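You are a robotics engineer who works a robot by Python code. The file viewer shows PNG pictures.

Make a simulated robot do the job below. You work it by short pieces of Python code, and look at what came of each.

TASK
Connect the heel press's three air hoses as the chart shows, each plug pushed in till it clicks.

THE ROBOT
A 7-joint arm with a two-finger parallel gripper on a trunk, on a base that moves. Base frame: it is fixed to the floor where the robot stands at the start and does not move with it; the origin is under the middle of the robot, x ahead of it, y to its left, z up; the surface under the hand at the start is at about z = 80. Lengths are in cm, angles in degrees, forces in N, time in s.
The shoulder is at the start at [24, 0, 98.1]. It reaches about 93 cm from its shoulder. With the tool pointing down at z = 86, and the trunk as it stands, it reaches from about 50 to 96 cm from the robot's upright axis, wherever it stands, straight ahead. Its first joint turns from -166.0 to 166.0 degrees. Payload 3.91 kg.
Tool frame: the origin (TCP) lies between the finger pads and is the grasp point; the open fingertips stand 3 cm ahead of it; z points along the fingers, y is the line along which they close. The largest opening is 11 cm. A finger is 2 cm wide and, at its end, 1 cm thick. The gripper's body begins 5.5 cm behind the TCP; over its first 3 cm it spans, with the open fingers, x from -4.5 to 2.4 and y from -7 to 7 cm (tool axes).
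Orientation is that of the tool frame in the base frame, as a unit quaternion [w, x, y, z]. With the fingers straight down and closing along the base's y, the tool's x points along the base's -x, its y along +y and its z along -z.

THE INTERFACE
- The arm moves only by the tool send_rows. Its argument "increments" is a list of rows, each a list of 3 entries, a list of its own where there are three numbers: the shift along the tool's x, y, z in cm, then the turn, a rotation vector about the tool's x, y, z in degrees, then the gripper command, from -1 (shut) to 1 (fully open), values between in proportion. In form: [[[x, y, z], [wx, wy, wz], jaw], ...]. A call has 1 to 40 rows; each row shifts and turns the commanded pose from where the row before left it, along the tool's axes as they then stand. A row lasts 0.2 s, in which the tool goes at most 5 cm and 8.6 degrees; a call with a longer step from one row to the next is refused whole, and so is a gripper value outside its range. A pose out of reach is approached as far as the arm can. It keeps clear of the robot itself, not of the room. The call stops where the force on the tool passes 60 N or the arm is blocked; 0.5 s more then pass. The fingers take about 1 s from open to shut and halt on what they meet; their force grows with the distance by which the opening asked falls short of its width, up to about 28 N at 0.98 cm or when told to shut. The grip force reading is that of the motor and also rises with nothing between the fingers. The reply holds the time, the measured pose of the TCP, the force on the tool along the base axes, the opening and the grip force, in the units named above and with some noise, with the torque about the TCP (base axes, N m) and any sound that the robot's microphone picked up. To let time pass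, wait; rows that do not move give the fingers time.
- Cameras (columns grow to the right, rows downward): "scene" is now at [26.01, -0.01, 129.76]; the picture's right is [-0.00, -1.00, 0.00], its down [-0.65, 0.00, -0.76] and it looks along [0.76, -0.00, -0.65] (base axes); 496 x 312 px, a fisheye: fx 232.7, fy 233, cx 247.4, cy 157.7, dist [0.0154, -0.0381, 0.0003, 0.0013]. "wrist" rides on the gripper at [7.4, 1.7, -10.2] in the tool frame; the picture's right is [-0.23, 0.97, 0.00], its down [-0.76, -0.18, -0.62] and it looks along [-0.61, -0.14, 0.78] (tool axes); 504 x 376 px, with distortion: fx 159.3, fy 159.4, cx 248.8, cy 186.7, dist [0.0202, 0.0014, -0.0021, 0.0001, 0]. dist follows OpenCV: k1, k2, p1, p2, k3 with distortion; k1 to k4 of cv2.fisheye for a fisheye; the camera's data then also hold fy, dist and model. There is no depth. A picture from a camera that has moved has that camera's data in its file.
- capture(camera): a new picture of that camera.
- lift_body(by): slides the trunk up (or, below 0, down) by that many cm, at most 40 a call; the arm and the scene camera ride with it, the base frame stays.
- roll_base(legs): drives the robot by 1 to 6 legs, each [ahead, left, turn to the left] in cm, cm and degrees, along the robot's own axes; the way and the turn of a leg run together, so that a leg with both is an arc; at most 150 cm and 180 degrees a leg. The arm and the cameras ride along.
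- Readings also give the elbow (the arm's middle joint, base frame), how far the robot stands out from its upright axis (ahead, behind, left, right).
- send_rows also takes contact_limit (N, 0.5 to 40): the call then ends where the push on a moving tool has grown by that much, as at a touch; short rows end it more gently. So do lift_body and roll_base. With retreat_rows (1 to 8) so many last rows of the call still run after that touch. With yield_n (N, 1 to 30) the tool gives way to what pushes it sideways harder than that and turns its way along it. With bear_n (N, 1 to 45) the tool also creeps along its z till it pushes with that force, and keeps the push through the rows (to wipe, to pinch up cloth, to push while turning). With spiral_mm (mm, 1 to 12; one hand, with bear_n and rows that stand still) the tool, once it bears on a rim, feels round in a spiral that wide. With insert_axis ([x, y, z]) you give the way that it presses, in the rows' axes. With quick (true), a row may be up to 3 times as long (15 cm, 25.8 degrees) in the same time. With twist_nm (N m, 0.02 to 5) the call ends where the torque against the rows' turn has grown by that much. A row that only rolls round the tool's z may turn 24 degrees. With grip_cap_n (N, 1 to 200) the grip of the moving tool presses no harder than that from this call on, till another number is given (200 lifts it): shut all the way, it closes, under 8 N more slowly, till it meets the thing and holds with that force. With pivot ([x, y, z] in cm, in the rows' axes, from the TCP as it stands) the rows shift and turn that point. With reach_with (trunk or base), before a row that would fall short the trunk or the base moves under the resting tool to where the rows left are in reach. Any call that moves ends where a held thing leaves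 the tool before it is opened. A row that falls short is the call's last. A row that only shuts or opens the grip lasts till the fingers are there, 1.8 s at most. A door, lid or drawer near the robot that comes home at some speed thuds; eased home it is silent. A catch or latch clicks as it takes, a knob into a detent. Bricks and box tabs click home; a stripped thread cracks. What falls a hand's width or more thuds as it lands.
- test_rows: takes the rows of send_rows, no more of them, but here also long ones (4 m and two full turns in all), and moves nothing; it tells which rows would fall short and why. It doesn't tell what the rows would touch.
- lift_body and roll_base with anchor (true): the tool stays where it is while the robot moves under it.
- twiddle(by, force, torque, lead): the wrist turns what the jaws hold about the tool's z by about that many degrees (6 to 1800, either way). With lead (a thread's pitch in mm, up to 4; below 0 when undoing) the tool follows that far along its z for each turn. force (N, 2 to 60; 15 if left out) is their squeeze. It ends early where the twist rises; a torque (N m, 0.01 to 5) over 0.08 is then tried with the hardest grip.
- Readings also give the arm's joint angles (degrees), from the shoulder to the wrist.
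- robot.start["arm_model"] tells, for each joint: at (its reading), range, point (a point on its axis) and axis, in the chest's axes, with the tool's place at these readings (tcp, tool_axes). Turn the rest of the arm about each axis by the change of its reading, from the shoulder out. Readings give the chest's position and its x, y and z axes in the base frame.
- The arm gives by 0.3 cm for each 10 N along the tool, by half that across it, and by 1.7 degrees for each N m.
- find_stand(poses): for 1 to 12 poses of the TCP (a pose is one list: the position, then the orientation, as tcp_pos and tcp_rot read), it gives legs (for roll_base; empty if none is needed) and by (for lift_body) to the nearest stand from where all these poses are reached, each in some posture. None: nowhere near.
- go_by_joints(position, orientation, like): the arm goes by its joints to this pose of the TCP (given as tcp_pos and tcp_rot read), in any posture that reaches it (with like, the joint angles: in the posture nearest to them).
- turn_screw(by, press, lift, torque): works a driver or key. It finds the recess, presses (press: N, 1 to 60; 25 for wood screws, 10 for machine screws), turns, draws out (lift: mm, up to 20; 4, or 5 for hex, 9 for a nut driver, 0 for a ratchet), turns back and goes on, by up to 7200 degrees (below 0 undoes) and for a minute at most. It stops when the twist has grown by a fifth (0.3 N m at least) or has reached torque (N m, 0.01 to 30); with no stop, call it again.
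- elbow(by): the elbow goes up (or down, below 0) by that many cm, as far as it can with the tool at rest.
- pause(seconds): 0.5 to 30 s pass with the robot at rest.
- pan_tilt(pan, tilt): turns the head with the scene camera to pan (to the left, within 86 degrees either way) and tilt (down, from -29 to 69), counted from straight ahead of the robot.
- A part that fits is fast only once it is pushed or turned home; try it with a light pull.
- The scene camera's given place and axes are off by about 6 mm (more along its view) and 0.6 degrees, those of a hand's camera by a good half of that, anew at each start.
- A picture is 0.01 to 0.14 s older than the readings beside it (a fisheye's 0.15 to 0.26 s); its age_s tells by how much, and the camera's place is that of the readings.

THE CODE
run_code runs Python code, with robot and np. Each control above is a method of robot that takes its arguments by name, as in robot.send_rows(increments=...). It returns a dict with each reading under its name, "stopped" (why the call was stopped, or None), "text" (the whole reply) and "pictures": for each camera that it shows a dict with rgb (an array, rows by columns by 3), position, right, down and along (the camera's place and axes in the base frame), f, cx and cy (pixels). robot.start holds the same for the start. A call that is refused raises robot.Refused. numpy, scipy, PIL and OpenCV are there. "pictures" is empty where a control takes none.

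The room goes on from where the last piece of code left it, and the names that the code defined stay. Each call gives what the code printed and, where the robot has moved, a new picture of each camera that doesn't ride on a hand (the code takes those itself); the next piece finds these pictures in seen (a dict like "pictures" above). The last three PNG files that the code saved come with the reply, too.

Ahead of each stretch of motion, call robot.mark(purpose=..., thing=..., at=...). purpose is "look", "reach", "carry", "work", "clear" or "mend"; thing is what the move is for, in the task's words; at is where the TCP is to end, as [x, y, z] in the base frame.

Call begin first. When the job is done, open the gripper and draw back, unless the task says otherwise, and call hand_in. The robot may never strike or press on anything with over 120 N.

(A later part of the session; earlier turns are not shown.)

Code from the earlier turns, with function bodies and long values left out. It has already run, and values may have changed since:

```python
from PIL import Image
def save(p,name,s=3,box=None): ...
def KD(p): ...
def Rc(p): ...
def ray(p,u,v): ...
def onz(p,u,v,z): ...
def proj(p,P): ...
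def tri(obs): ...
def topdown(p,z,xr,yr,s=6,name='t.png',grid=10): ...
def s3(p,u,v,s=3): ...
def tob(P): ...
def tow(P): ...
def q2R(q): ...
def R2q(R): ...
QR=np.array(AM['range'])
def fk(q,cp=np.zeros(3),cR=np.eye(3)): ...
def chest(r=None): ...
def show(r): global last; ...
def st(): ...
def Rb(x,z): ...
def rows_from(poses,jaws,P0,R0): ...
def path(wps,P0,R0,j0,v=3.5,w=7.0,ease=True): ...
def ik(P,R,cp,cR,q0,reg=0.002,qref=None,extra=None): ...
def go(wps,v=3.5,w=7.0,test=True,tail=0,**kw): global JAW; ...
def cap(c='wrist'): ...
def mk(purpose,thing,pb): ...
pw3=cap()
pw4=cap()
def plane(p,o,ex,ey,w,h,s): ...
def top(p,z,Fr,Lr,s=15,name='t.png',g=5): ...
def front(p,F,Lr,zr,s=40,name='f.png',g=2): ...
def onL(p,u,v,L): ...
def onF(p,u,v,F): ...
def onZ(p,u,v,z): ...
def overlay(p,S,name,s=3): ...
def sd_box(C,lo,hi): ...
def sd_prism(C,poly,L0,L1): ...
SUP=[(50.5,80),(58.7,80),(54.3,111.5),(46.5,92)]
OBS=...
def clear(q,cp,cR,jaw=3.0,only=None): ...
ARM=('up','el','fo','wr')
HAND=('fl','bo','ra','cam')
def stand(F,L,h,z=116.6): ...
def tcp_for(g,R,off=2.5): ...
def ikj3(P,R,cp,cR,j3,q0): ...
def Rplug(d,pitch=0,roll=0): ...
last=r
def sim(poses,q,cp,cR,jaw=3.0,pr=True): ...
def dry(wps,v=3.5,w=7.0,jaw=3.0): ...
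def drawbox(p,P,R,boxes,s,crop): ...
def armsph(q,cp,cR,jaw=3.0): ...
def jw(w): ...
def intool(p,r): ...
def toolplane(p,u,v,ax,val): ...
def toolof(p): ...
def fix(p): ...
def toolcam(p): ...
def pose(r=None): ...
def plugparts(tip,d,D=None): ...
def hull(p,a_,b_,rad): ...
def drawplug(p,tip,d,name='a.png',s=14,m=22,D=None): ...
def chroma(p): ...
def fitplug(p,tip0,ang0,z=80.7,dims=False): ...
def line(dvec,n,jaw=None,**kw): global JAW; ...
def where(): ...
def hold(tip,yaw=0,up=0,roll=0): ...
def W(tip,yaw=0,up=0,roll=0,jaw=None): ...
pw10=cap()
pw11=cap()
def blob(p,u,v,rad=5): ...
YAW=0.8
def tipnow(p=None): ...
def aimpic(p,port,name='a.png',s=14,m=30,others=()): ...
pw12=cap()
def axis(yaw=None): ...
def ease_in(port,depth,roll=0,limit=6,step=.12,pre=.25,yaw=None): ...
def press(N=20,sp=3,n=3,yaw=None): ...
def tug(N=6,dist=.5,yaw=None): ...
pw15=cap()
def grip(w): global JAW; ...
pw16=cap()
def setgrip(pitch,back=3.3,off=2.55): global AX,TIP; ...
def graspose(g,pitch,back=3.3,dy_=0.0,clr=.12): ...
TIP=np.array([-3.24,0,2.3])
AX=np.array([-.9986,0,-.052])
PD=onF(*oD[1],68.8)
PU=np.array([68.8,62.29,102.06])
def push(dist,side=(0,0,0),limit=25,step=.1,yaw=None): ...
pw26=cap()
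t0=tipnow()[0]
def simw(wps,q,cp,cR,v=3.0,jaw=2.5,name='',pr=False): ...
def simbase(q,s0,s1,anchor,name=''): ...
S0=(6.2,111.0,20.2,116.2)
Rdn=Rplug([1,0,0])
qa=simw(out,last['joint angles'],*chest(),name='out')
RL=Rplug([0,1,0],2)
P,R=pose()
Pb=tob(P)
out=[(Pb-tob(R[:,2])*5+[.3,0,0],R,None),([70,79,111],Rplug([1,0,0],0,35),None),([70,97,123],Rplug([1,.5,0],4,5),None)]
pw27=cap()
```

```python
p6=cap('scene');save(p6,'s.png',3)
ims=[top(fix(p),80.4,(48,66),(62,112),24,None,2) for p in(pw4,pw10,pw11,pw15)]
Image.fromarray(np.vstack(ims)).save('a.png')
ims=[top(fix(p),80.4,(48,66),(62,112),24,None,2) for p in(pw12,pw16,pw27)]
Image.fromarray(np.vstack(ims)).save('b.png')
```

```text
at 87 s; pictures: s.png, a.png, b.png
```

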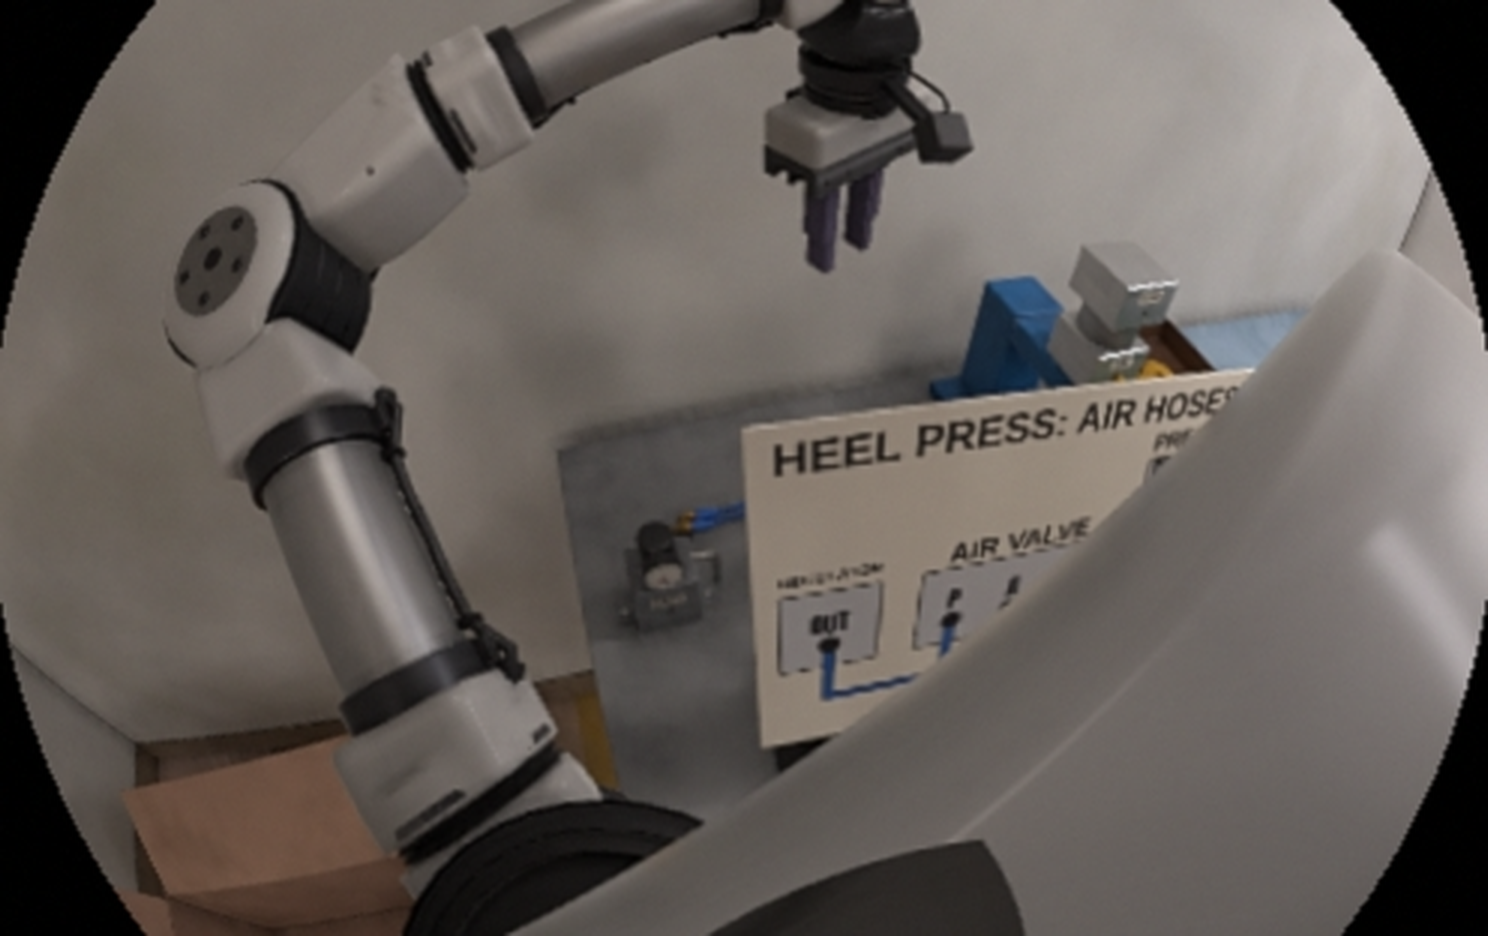

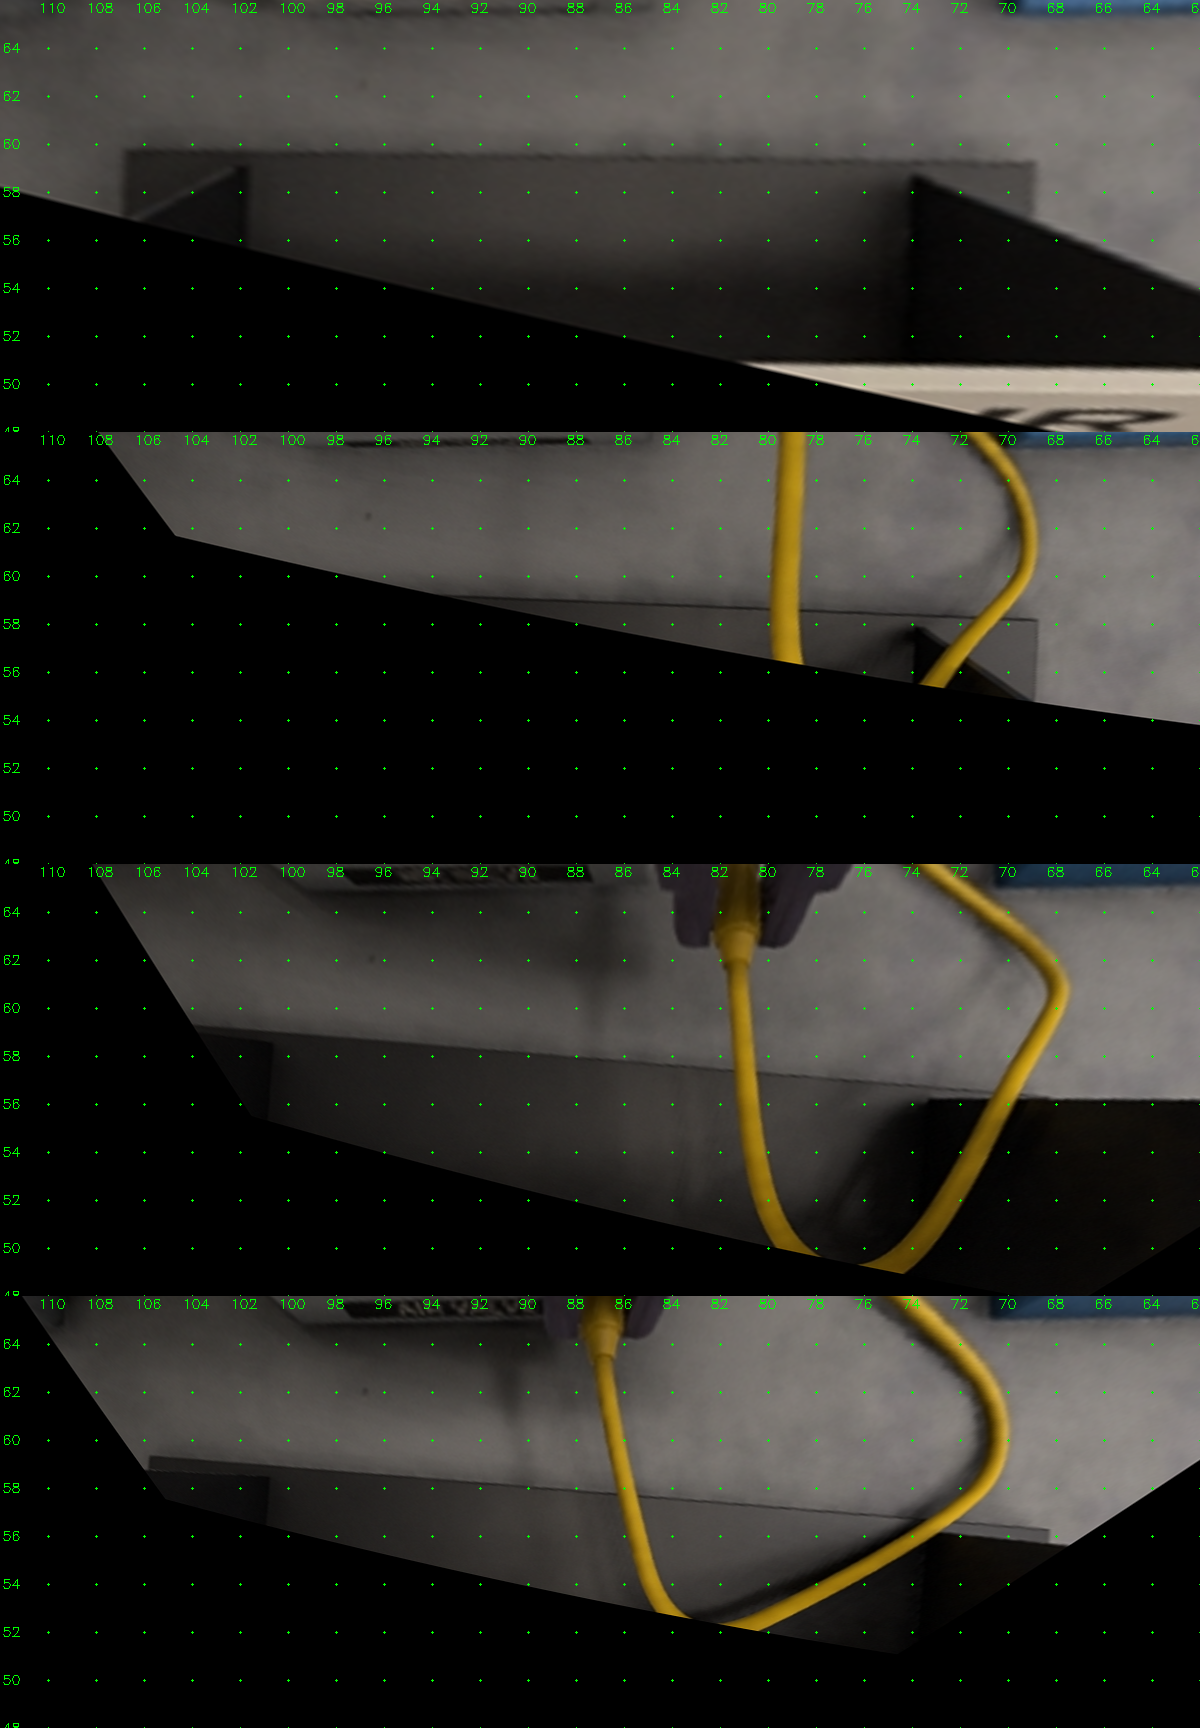

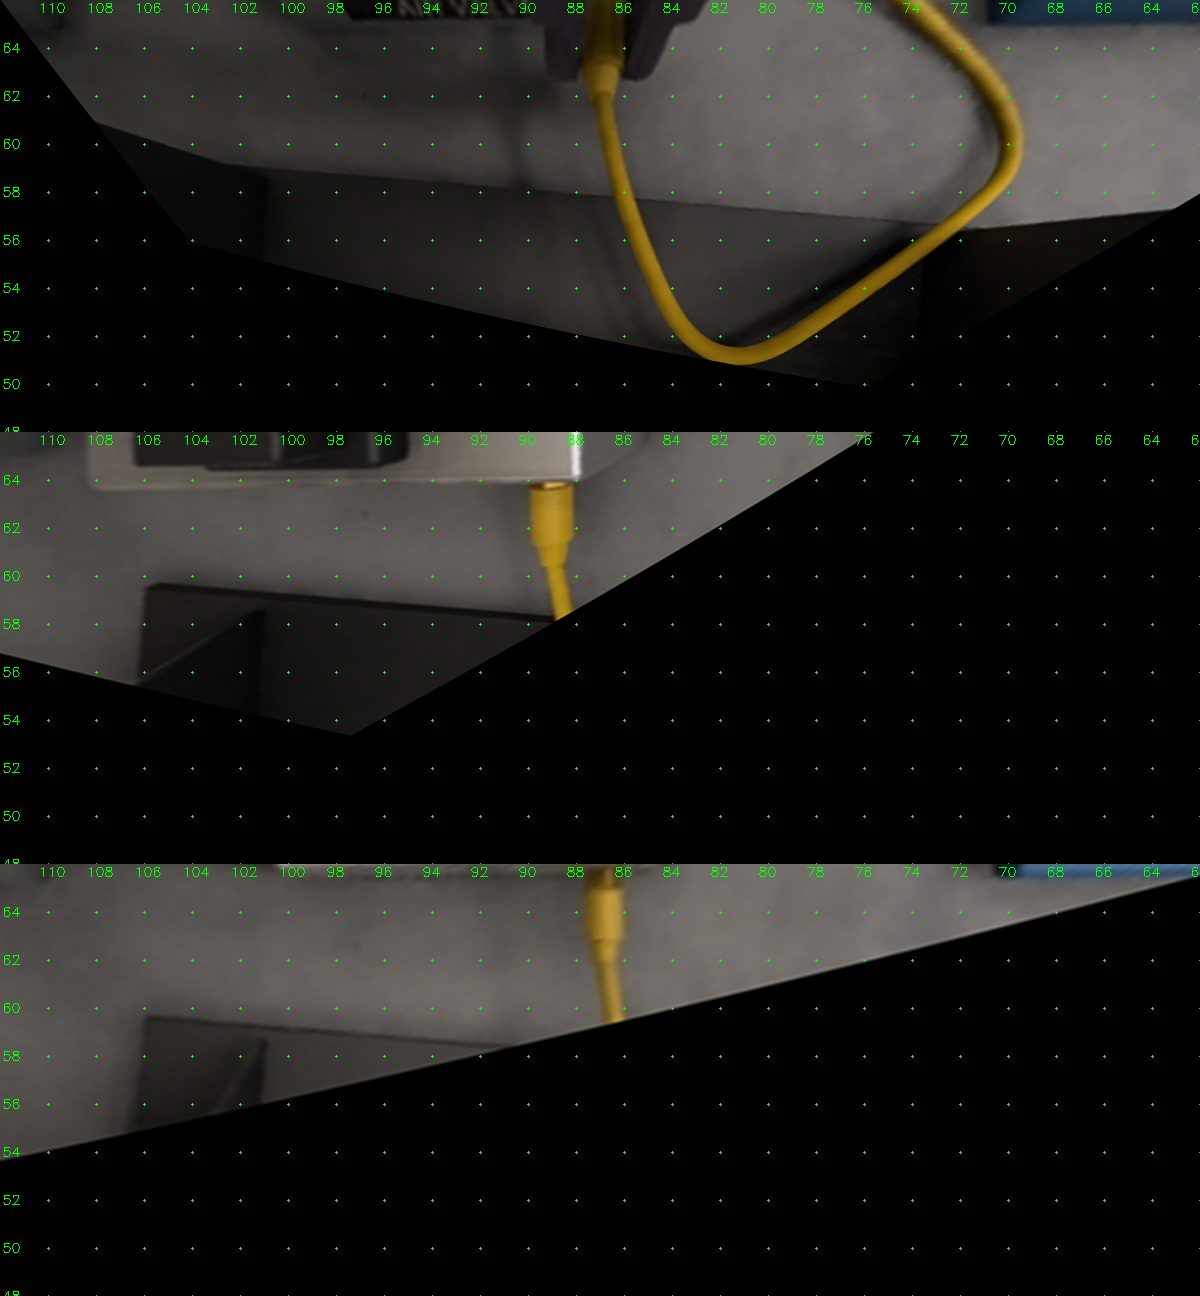

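```python
CH=dict(c0=np.array([59.5,87.85]),c1=np.array([57.9,87.05]),a=-4.05)
def unmove(C):
    a_=np.radians(-CH['a']);M=np.array([[np.cos(a_),-np.sin(a_)],[np.sin(a_),np.cos(a_)]]);C=C.copy();C[:,:2]=(C[:,:2]-CH['c1'])@M.T+CH['c0'];return C
OBS['chart']=lambda C:sd_prism(unmove(C),[(45.5,91),(46.6,90.7),(56.0,118.6),(55,119)],67,108.9)
OBS['supR']=lambda C:sd_prism(unmove(C),SUP,73.3,74.4);OBS['supL']=lambda C:sd_prism(unmove(C),SUP,101.3,102.4)
S1=(-18,82,0,116.2)
wps=[([64,118,125.5],Rplug([1,1.3,0],4,0),None)]
qa=simw(wps,last['joint angles'],*chest(),name='up');q=simbase(qa,S0,S1,False,'back');c=stand(*S1)
q=simw([([33.5,88,108],Rplug([.2,1,0]),None),([34.3,97.7,90],RL,None),([34.3,97.7,83.2],RL,None)],q,*c,name='r1')
def leg_to(S):
    x_,y_,h=last['robot x, y, heading'];cp,cR=chest();h=np.degrees(np.arctan2(cR[1,0],cR[0,0]));d=tow([S[0],S[1],0])[:2]-[x_,y_];dh=S[2]-50.3-h
    k=1/np.sinc(np.radians(dh)/2/np.pi);an=np.arctan2(d[1],d[0])-np.radians(h+dh/2);n=np.linalg.norm(d)*k
    return [float(n*np.cos(an)),float(n*np.sin(an)),float(dh)]
print(leg_to(S1))
mk('reach','red air hose plug',[34.3,97.7,83.2])
r=go(wps)
r=robot.roll_base(legs=[leg_to(S1)]);show(r)
r=robot.pan_tilt(pan=0,tilt=45);last=r
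p7=cap('scene');save(p7,'s.png',3);pw28=cap();save(pw28,'w.png',3)
```

```text
up q [-41. 113.  55. 113.  57. 111.  63.] arm (18.0, 'up', 'chart') hand (12.0, 'bo', 'chart') err 0.0 lim j6 4 elbow [ 47. 146. 132.]
  back q [-41. 113.  55. 113.  57. 111.  63.] arm (16.5, 'el', 'chart') hand (11.8, 'bo', 'chart') err 0.0 tcp [ 39.  69. 126.]
  r1 q [-98.  75. 107. 134. 114.  90.  52.] arm (9.2, 'wr', 'chart') hand (4.7, 'bo', 'chart') err 0.0 lim j6 4 elbow [  4. 117. 106.]
[-28.989366288624847, -24.44290892314318, -19.968087954262337]
t 88.7 stop None | tcp(b) [ 64.03 117.81 125.45] | x [-0.61 -0.79 -0.07] z [ 0.05  0.05 -1.  ] | F(b) [-0.28 -0.03  1.  ] T(b) [ 0.02 -0.01  0.01] | grip 2.97 0.1
   q [-40.6, 112.7, 55.2, 113.2, 57.2, 111.1, 62.7] elbow(b) [ 47.26 146.02 132.13] chest(b) [ 19.18 115.86 116.2 ] base [89.32, 66.11, -30.1]
   >> joints allow a turn about the tool's z of: [110.0, -240.0]
t 91.3 stop None | tcp(b) [ 38.9   69.18 125.56] | x [-0.84 -0.54 -0.08] z [ 0.06  0.04 -1.  ] | F(b) [ 0.51 -0.95  0.8 ] T(b) [-0.    0.03  0.01] | grip 2.97 0.0
   q [-40.5, 113.0, 55.3, 113.2, 57.4, 111.3, 62.7] elbow(b) [ 32.43 101.43 131.97] chest(b) [ -3.91  82.27 116.17] base [51.8, 66.09, -49.9]
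at 93 s; pictures: scene, s.png, w.png
```

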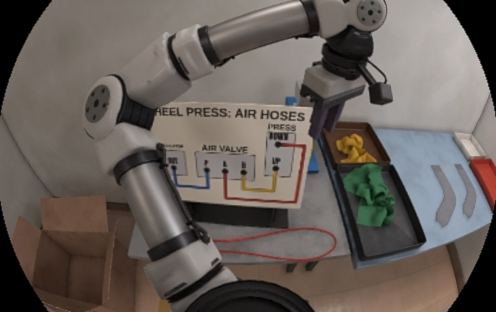

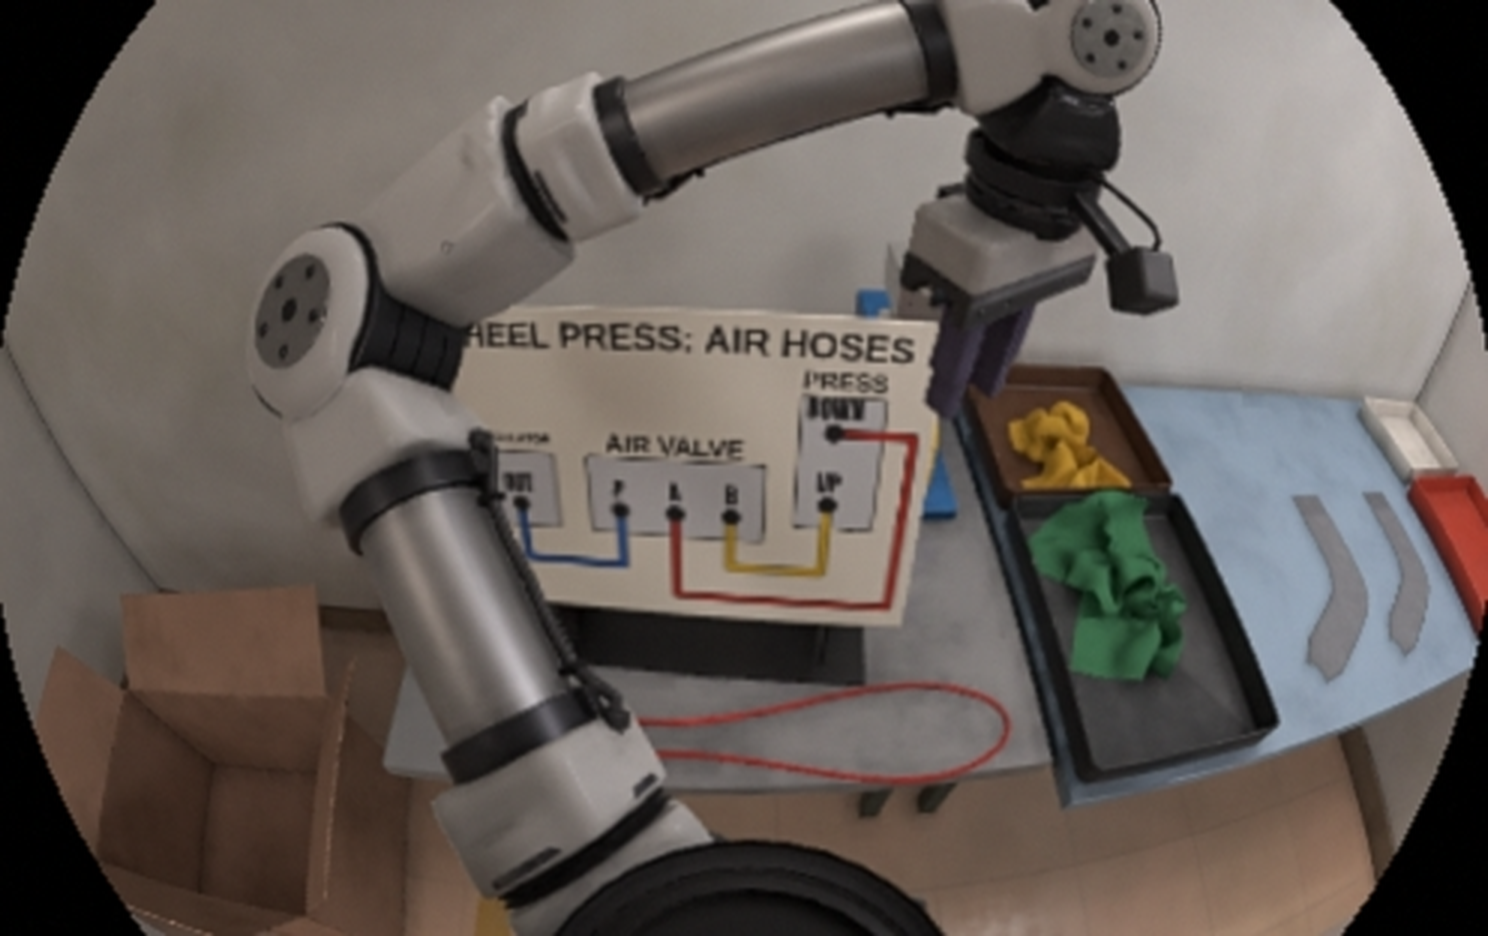

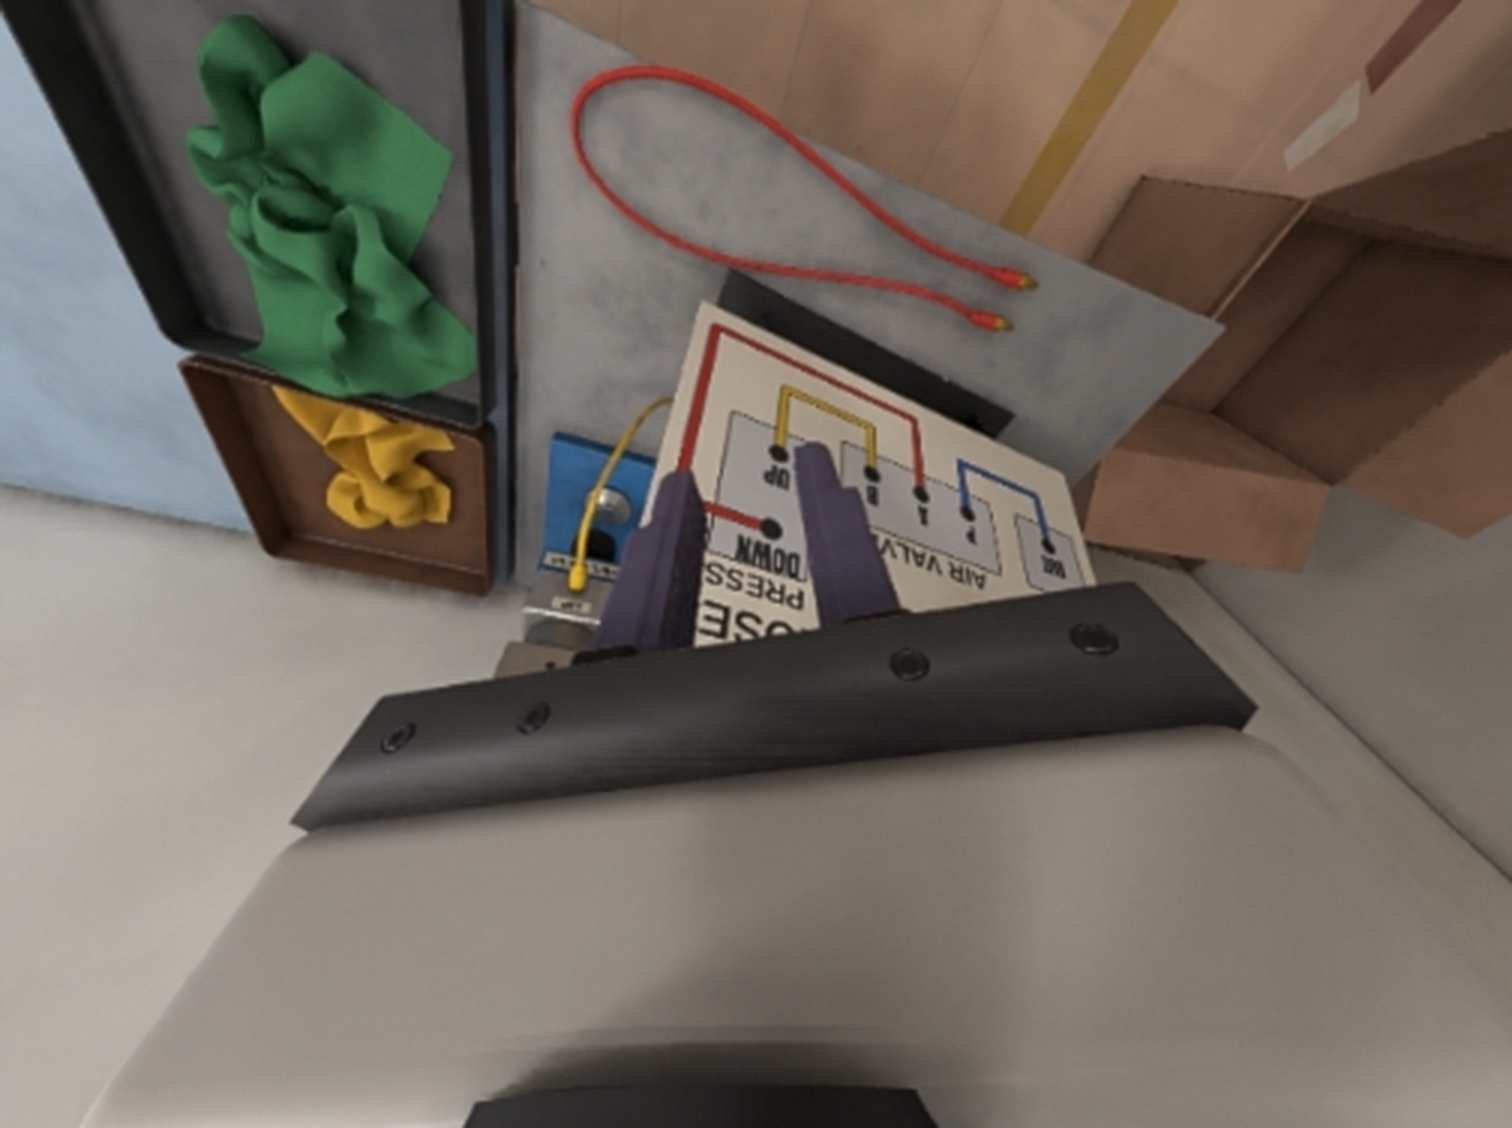

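```python
q28=fix(pw28);top(q28,80.4,(24,60),(46,124),18,'t.png',2)
for t0 in[(34.2,101.0),(38.2,101.0)]: print(fitplug(pw28,t0,90,z=80.68)[:2],fitplug(pw3,t0,90,z=80.68)[:2])
print('chart BL/BR',onZ(*s3(q28,1062,469),90.8),onZ(*s3(q28,703,303),90.8),tob(tri([s3(q28,703,303),s3(p7,901,624)])[0]),'TR',onZ(*s3(p7,938,322),118.7))
print('plate',onZ(*s3(q28,733,270),80.2),onZ(*s3(q28,1015,415),80.2),'was',onZ(*s3(fix(pw3),474,237,2),80.2),onZ(*s3(fix(pw3),711,179,2),80.2))
```

```text
(array([33.47, 98.85, 94.37]), np.float64(3.3195901588946692)) (array([33.3 , 98.78, 95.08]), np.float64(3.6727207249455396))
(array([37.4 , 99.25, 94.56]), np.float64(3.0990716944895156)) (array([37.23, 99.04, 95.37]), np.float64(4.151012375317897))
chart BL/BR [ 46.09 108.28  90.8 ] [43.14 67.36 90.8 ] [42.96 67.41 91.68] TR [ 52.84  67.37 118.7 ]
plate [42.17 69.63 80.2 ] [ 45.42 107.05  80.2 ] was [44.7  69.22 80.2 ] [ 45.37 106.76  80.2 ]
at 93 s; pictures: t.png
```

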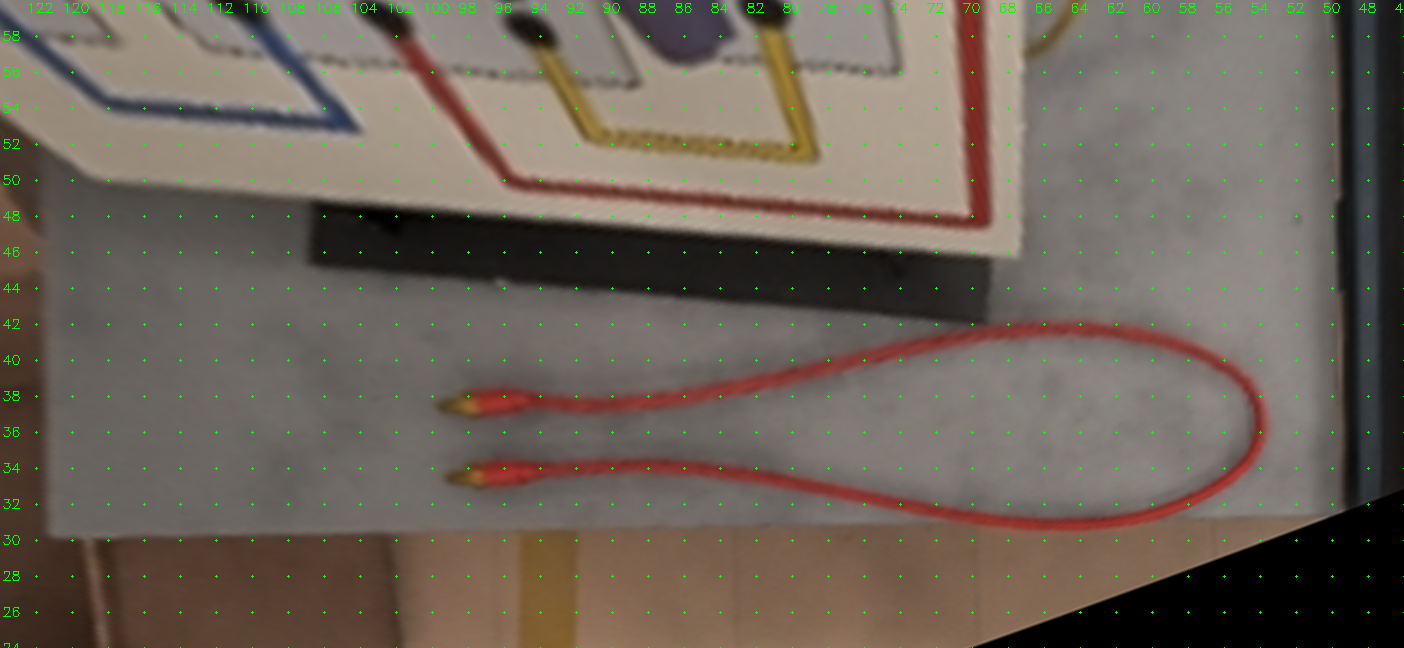

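```python
x=np.array([33.45,98.85,94.7]);g=(tow([x[0],x[1],80.68]),tow([np.cos(np.radians(x[2])),np.sin(np.radians(x[2])),0]))
Pg,Rg=graspose(g,3)
wps=[([34,86,107],Rplug([.2,1,0],3),None),(Pg+[0,-.3,5.5],Rg,jw(2.8))]
o=dry(wps)
r=go(wps)
pw29=cap();x,c,g=fitplug(pw29,x[:2],x[2],z=80.68);print(x,c);drawplug(fix(pw29),*g,s=10,m=30)
```

```text
0 [ 38.52  70.   124.95] [-42. 112.  55. 115.  57. 111.  61.] (19.3, 'el', 'chart') (13.7, 'bo', 'chart') err 0.0
3 [ 36.18  76.5  118.87] [-56. 107.  56. 128.  58. 107.  49.] (22.0, 'wr', 'chart') (11.2, 'bo', 'chart') err 0.0
6 [ 34.43  82.74 111.61] [-70. 100.  62. 139.  64. 103.  39.] (18.1, 'wr', 'chart') (11.0, 'bo', 'chart') err 0.0
9 [ 33.91  88.01 103.76] [-81.  93.  74. 144.  77.  99.  35.] (15.1, 'wr', 'chart') (10.0, 'bo', 'chart') err 0.0
12 [33.76 92.5  95.13] [-89.  94.  93. 144.  92.  88.  37.] (12.8, 'wr', 'chart') (7.7, 'bo', 'chart') err 0.0
15 [33.73 95.13 88.66] [-92.  89. 104. 140. 103.  84.  36.] (11.0, 'wr', 'chart') (5.6, 'bo', 'chart') err 0.0
min (11.0, 'wr', 'chart') (5.6, 'bo', 'chart')
16 rows; every row is in reach
t 96.8 stop None | tcp(b) [33.84 95.2  88.51] | x [ 0.08 -1.   -0.05] z [-0.    0.05 -1.  ] | F(b) [ 0.26 -0.47 -0.9 ] T(b) [ 0.02 -0.01  0.02] | grip 2.83 0.2
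   q [-92.7, 87.8, 103.6, 140.1, 103.7, 85.3, 37.0] elbow(b) [  7.55 118.16 114.24] chest(b) [ -3.98  82.23 116.34] base [51.75, 66.09, -49.9]
   >> joints allow a turn about the tool's z of: [140.0, -220.0]
[33.08 99.24 94.69] 11.658520826946049
at 97 s; pictures: scene, a.png
```

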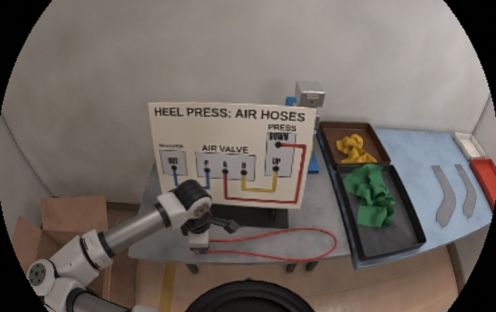

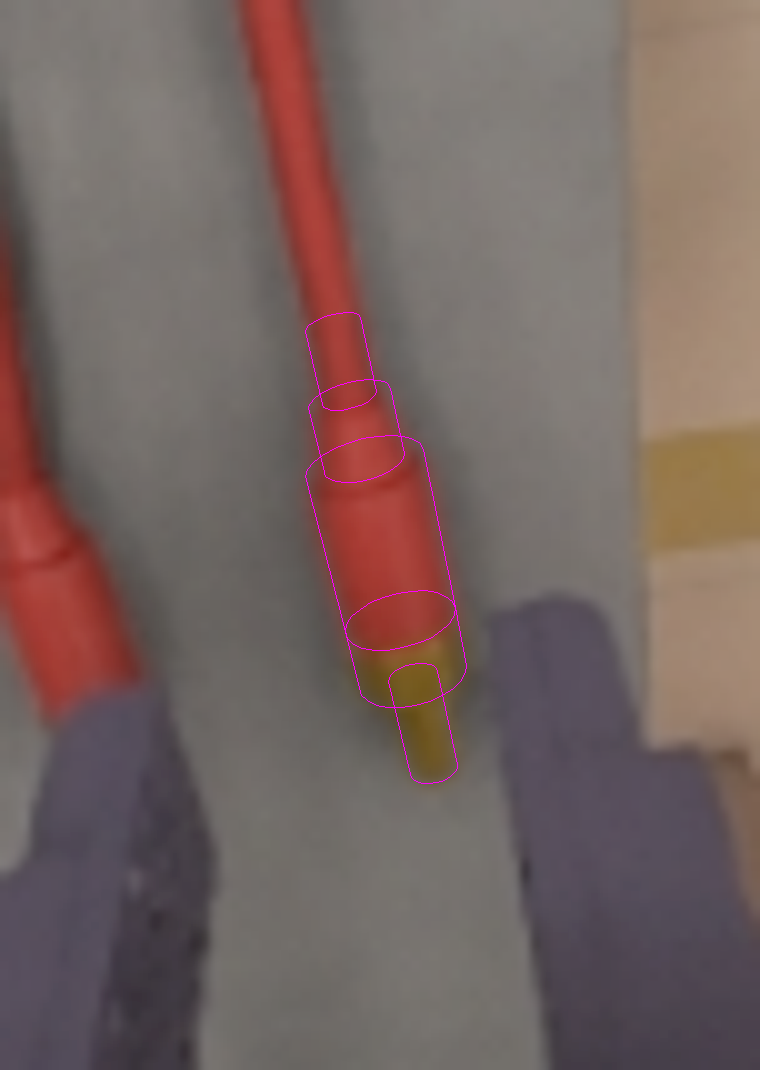

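```python
def take(x,pitch,z=80.68,w=None,back=3.3,dy_=0):
    global TIP,AX,pwT
    g=(tow([x[0],x[1],z]),tow([np.cos(np.radians(x[2])),np.sin(np.radians(x[2])),0]))
    Pg,Rg=graspose(g,pitch,back,dy_,clr=.16)
    r=go([(Pg+[0,0,1.5],Rg,None if w is None else jw(w)),(Pg,Rg,None)],v=1.8,contact_limit=7)
    pwT=cap();x,c,g=fitplug(pwT,x[:2],x[2],z=z);P,R=toolof(pwT);t=R.T@(g[0]-P);d=R.T@g[1];print('fit',x,c,'tip in tool',t,d,'tcp',tob(P),'aim',Pg)
    if tob(P)[2]>Pg[2]+.2 or abs(t[1])>.5 or abs(t[0]+back)>.5:
        drawplug(fix(pwT),*g,s=10,m=30);print('NOT CLOSED');return x,g
    grip(None);pwT=cap();P,R=toolof(pwT);TIP=R.T@(g[0]-P);TIP[1]=0;AX=R.T@g[1];AX[1]=0;AX/=np.linalg.norm(AX);print('TIP',TIP,AX)
    drawplug(fix(pwT),P+R@TIP,R@AX,s=10,m=30);return x,g
x,g=take(x,3)
```

```text
t 99.4 stop None | tcp(b) [33.42 95.63 83.05] | x [ 0.08 -0.99 -0.06] z [-0.01  0.06 -1.  ] | F(b) [ 0.19 -0.55  0.2 ] T(b) [-0.02  0.01 -0.01] | grip 2.83 0.1
   q [-92.8, 84.3, 112.7, 137.6, 113.0, 81.9, 37.3] elbow(b) [  7.22 118.17 111.39] chest(b) [ -3.94  82.22 116.31] base [51.75, 66.09, -49.9]
   >> joints allow a turn about the tool's z of: [150.0, -230.0]
fit [33.01 99.13 94.9 ] 10.599843498207926 tip in tool [-3.38  0.    2.73] [-1.    0.    0.06] tcp [33.31 95.61 83.22] aim [33.36 95.82 83.2 ]
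t 100.1 stop None | tcp(b) [33.42 95.63 83.04] | x [ 0.08 -0.99 -0.06] z [-0.01  0.06 -1.  ] | F(b) [0.35 0.1  0.3 ] T(b) [ 0.02 -0.01  0.01] | grip 1.28 28.2
   q [-92.8, 84.3, 112.7, 137.6, 113.0, 81.9, 37.3] elbow(b) [  7.22 118.17 111.39] chest(b) [ -3.93  82.21 116.31] base [51.75, 66.09, -49.9]
   >> mean force: [0.16, 0.05, -0.22]
   >> joints allow a turn about the tool's z of: [150.0, -230.0]
TIP [-3.38  0.    2.72] [-1.    0.    0.06]
at 100 s; pictures: scene, a.png
```

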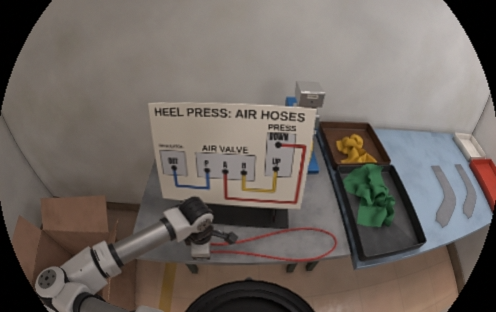

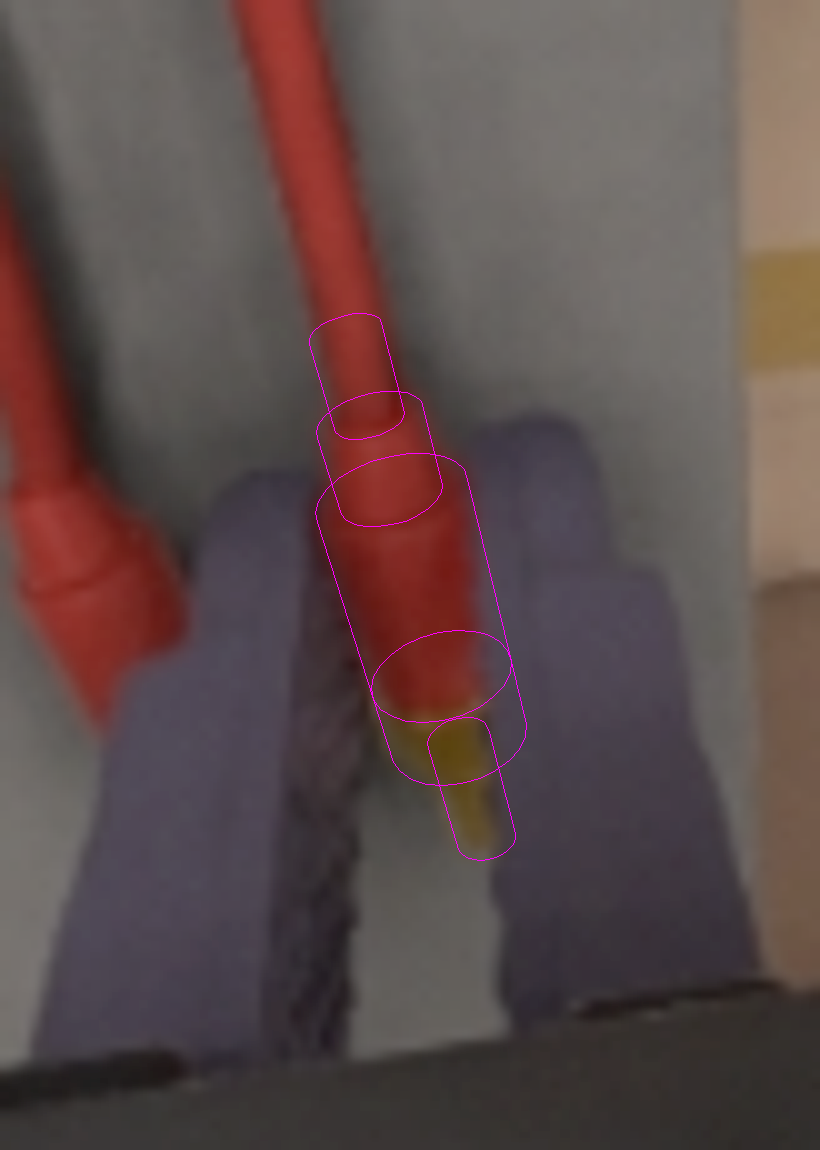

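```python
wps=[W([33.5,97.5,90],93),W([34.5,88,104],85),W([36.5,76,114],70)]
w2=[W([45,63,118],45),W([58,60.5,115.5],12),W([66.5,62.3,111.8],1)]
o=dry(wps+w2+[W(PD+[1.4,0,0],YAW)],v=3,jaw=1.4)
mk('carry','red air hose plug to press port DOWN',hold(PD-[.6,0,0],YAW)[0])
r=go(wps,v=3)
p8=cap('scene');save(p8,'s.png',4,(130,40,430,290));pw30=cap();save(pw30,'w.png',2)
```

```text
0 [33.35 95.56 84.25] [-93.  85. 111. 139. 111.  83.  38.] (10.0, 'wr', 'chart') (5.4, 'bo', 'chart') err 0.0
3 [33.67 94.11 92.03] [-92.  90.  98. 142.  98.  88.  36.] (12.0, 'wr', 'chart') (6.8, 'bo', 'chart') err 0.0
6 [33.91 90.29 99.61] [-86.  98.  85. 144.  83.  90.  33.] (13.7, 'wr', 'chart') (8.8, 'bo', 'chart') err 0.1
9 [ 34.18  84.61 106.39] [-77. 104.  73. 142.  69.  92.  28.] (15.4, 'wr', 'chart') (10.6, 'bo', 'chart') err 0.0
12 [ 34.63  78.32 112.67] [-65. 110.  64. 136.  59.  95.  27.] (18.2, 'wr', 'chart') (11.3, 'bo', 'chart') err 0.0
15 [ 35.59  71.31 117.14] [-52. 116.  63. 128.  55.  96.  30.] (20.5, 'wr', 'chart') (10.9, 'bo', 'chart') err 0.0
18 [ 39.67  62.67 120.  ] [-34. 119.  69. 113.  58.  98.  42.] (19.1, 'el', 'chart') (9.5, 'bo', 'chart') err 0.0
21 [ 45.55  60.15 120.22] [-26. 115.  73. 102.  64. 102.  64.] (15.6, 'el', 'chart') (8.4, 'bo', 'chart') err 0.0
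24 [ 53.35  59.77 118.37] [-21. 110.  76.  89.  73. 103.  93.] (12.0, 'el', 'chart') (5.2, 'bo', 'chart') err 0.0
27 [ 60.92  61.89 115.12] [-19. 106.  80.  77.  79. 102. 116.] (8.0, 'fo', 'chart') (5.2, 'bo', 'chart') err 0.0
30 [ 66.67  62.22 113.44] [-13. 104.  83.  63.  83. 100. 129.] (5.7, 'fo', 'chart') (4.9, 'bo', 'pblk') err 0.0
min (5.7, 'fo', 'chart') (3.8, 'bo', 'chart')
31 rows; every row is in reach
t 104.3 stop None | tcp(b) [ 35.24  72.51 116.35] | x [-0.34 -0.94 -0.06] z [ 0.02  0.06 -1.  ] | F(b) [ 0.05 -1.34  0.4 ] T(b) [ 0.08 -0.01  0.01] | grip 1.28 28.0
   q [-52.4, 112.0, 61.9, 129.9, 57.0, 98.6, 25.8] elbow(b) [ 28.34 106.69 131.77] chest(b) [ -4.08  82.13 116.48] base [51.75, 66.09, -49.9]
   >> joints allow a turn about the tool's z of: [150.0, -200.0]
at 105 s; pictures: scene, s.png, w.png
```

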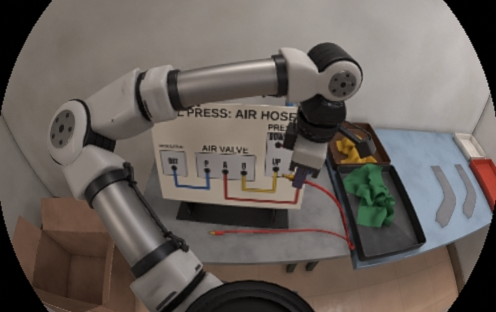

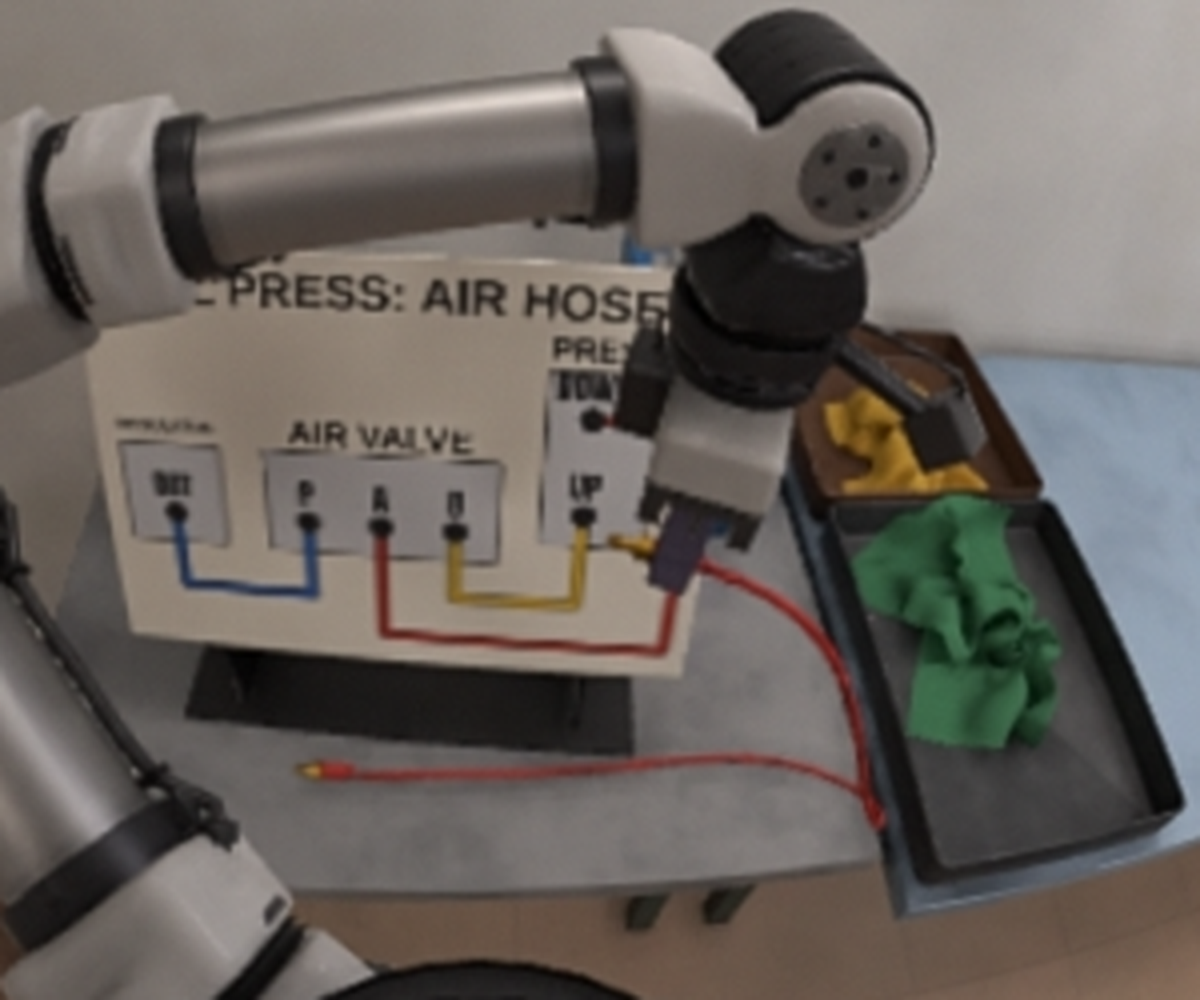

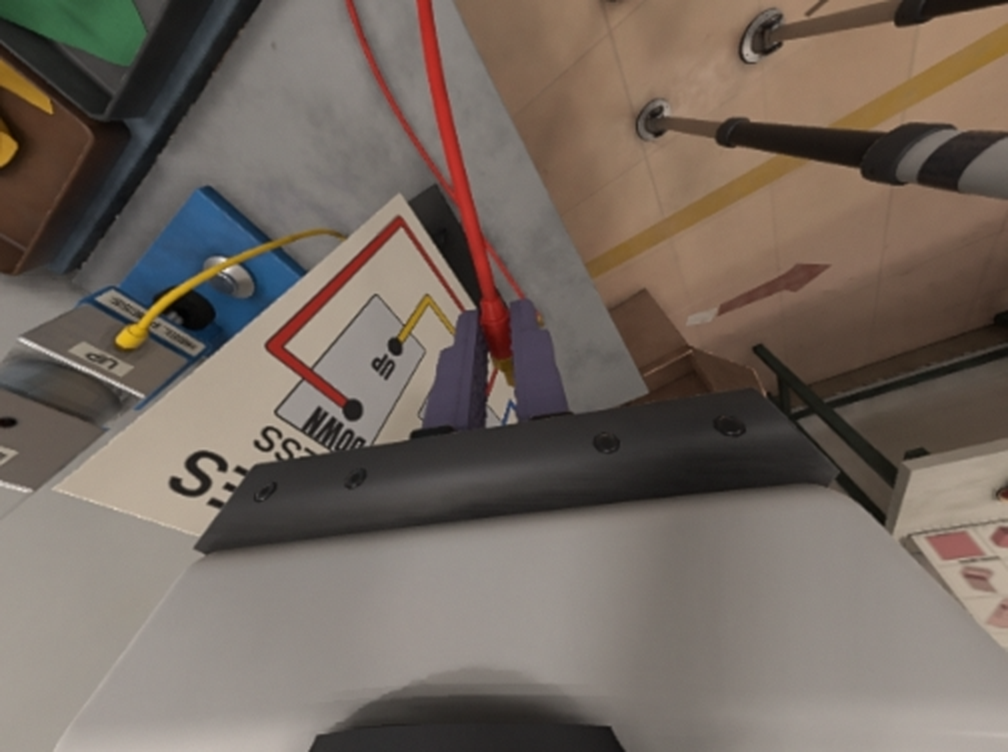

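```python
w2=[W([45,63,118],45),W([58,60.5,115.5],12),W([65,61.5,112],2),W([67.6,62.25,111.1],YAW)]
r=go(w2,v=3)
pw31=cap();print(tipnow(pw31));aimpic(pw31,PD);front(fix(pw31),68.8,(56,68),(98,116),45,'f.png',1)
p9=cap('scene');save(p9,'s.png',4,(130,40,430,290))
```

```text
t 109.8 stop None | tcp(b) [ 64.21  62.26 113.46] | x [-1.   -0.01 -0.05] z [ 0.05  0.   -1.  ] | F(b) [-0.86 -0.72 -1.2 ] T(b) [ 0.02 -0.03  0.05] | grip 1.28 28.6
   q [-16.4, 102.9, 80.2, 70.3, 83.6, 101.8, 124.4] elbow(b) [ 40.68  89.08 124.79] chest(b) [ -4.07  82.14 116.48] base [51.75, 66.09, -49.9]
   >> joints allow a turn about the tool's z of: [40.0, -300.0]
(array([ 67.59,  62.3 , 111.07]), array([ 1.  ,  0.01, -0.  ]))
at 110 s; pictures: scene, a.png, f.png, s.png
```

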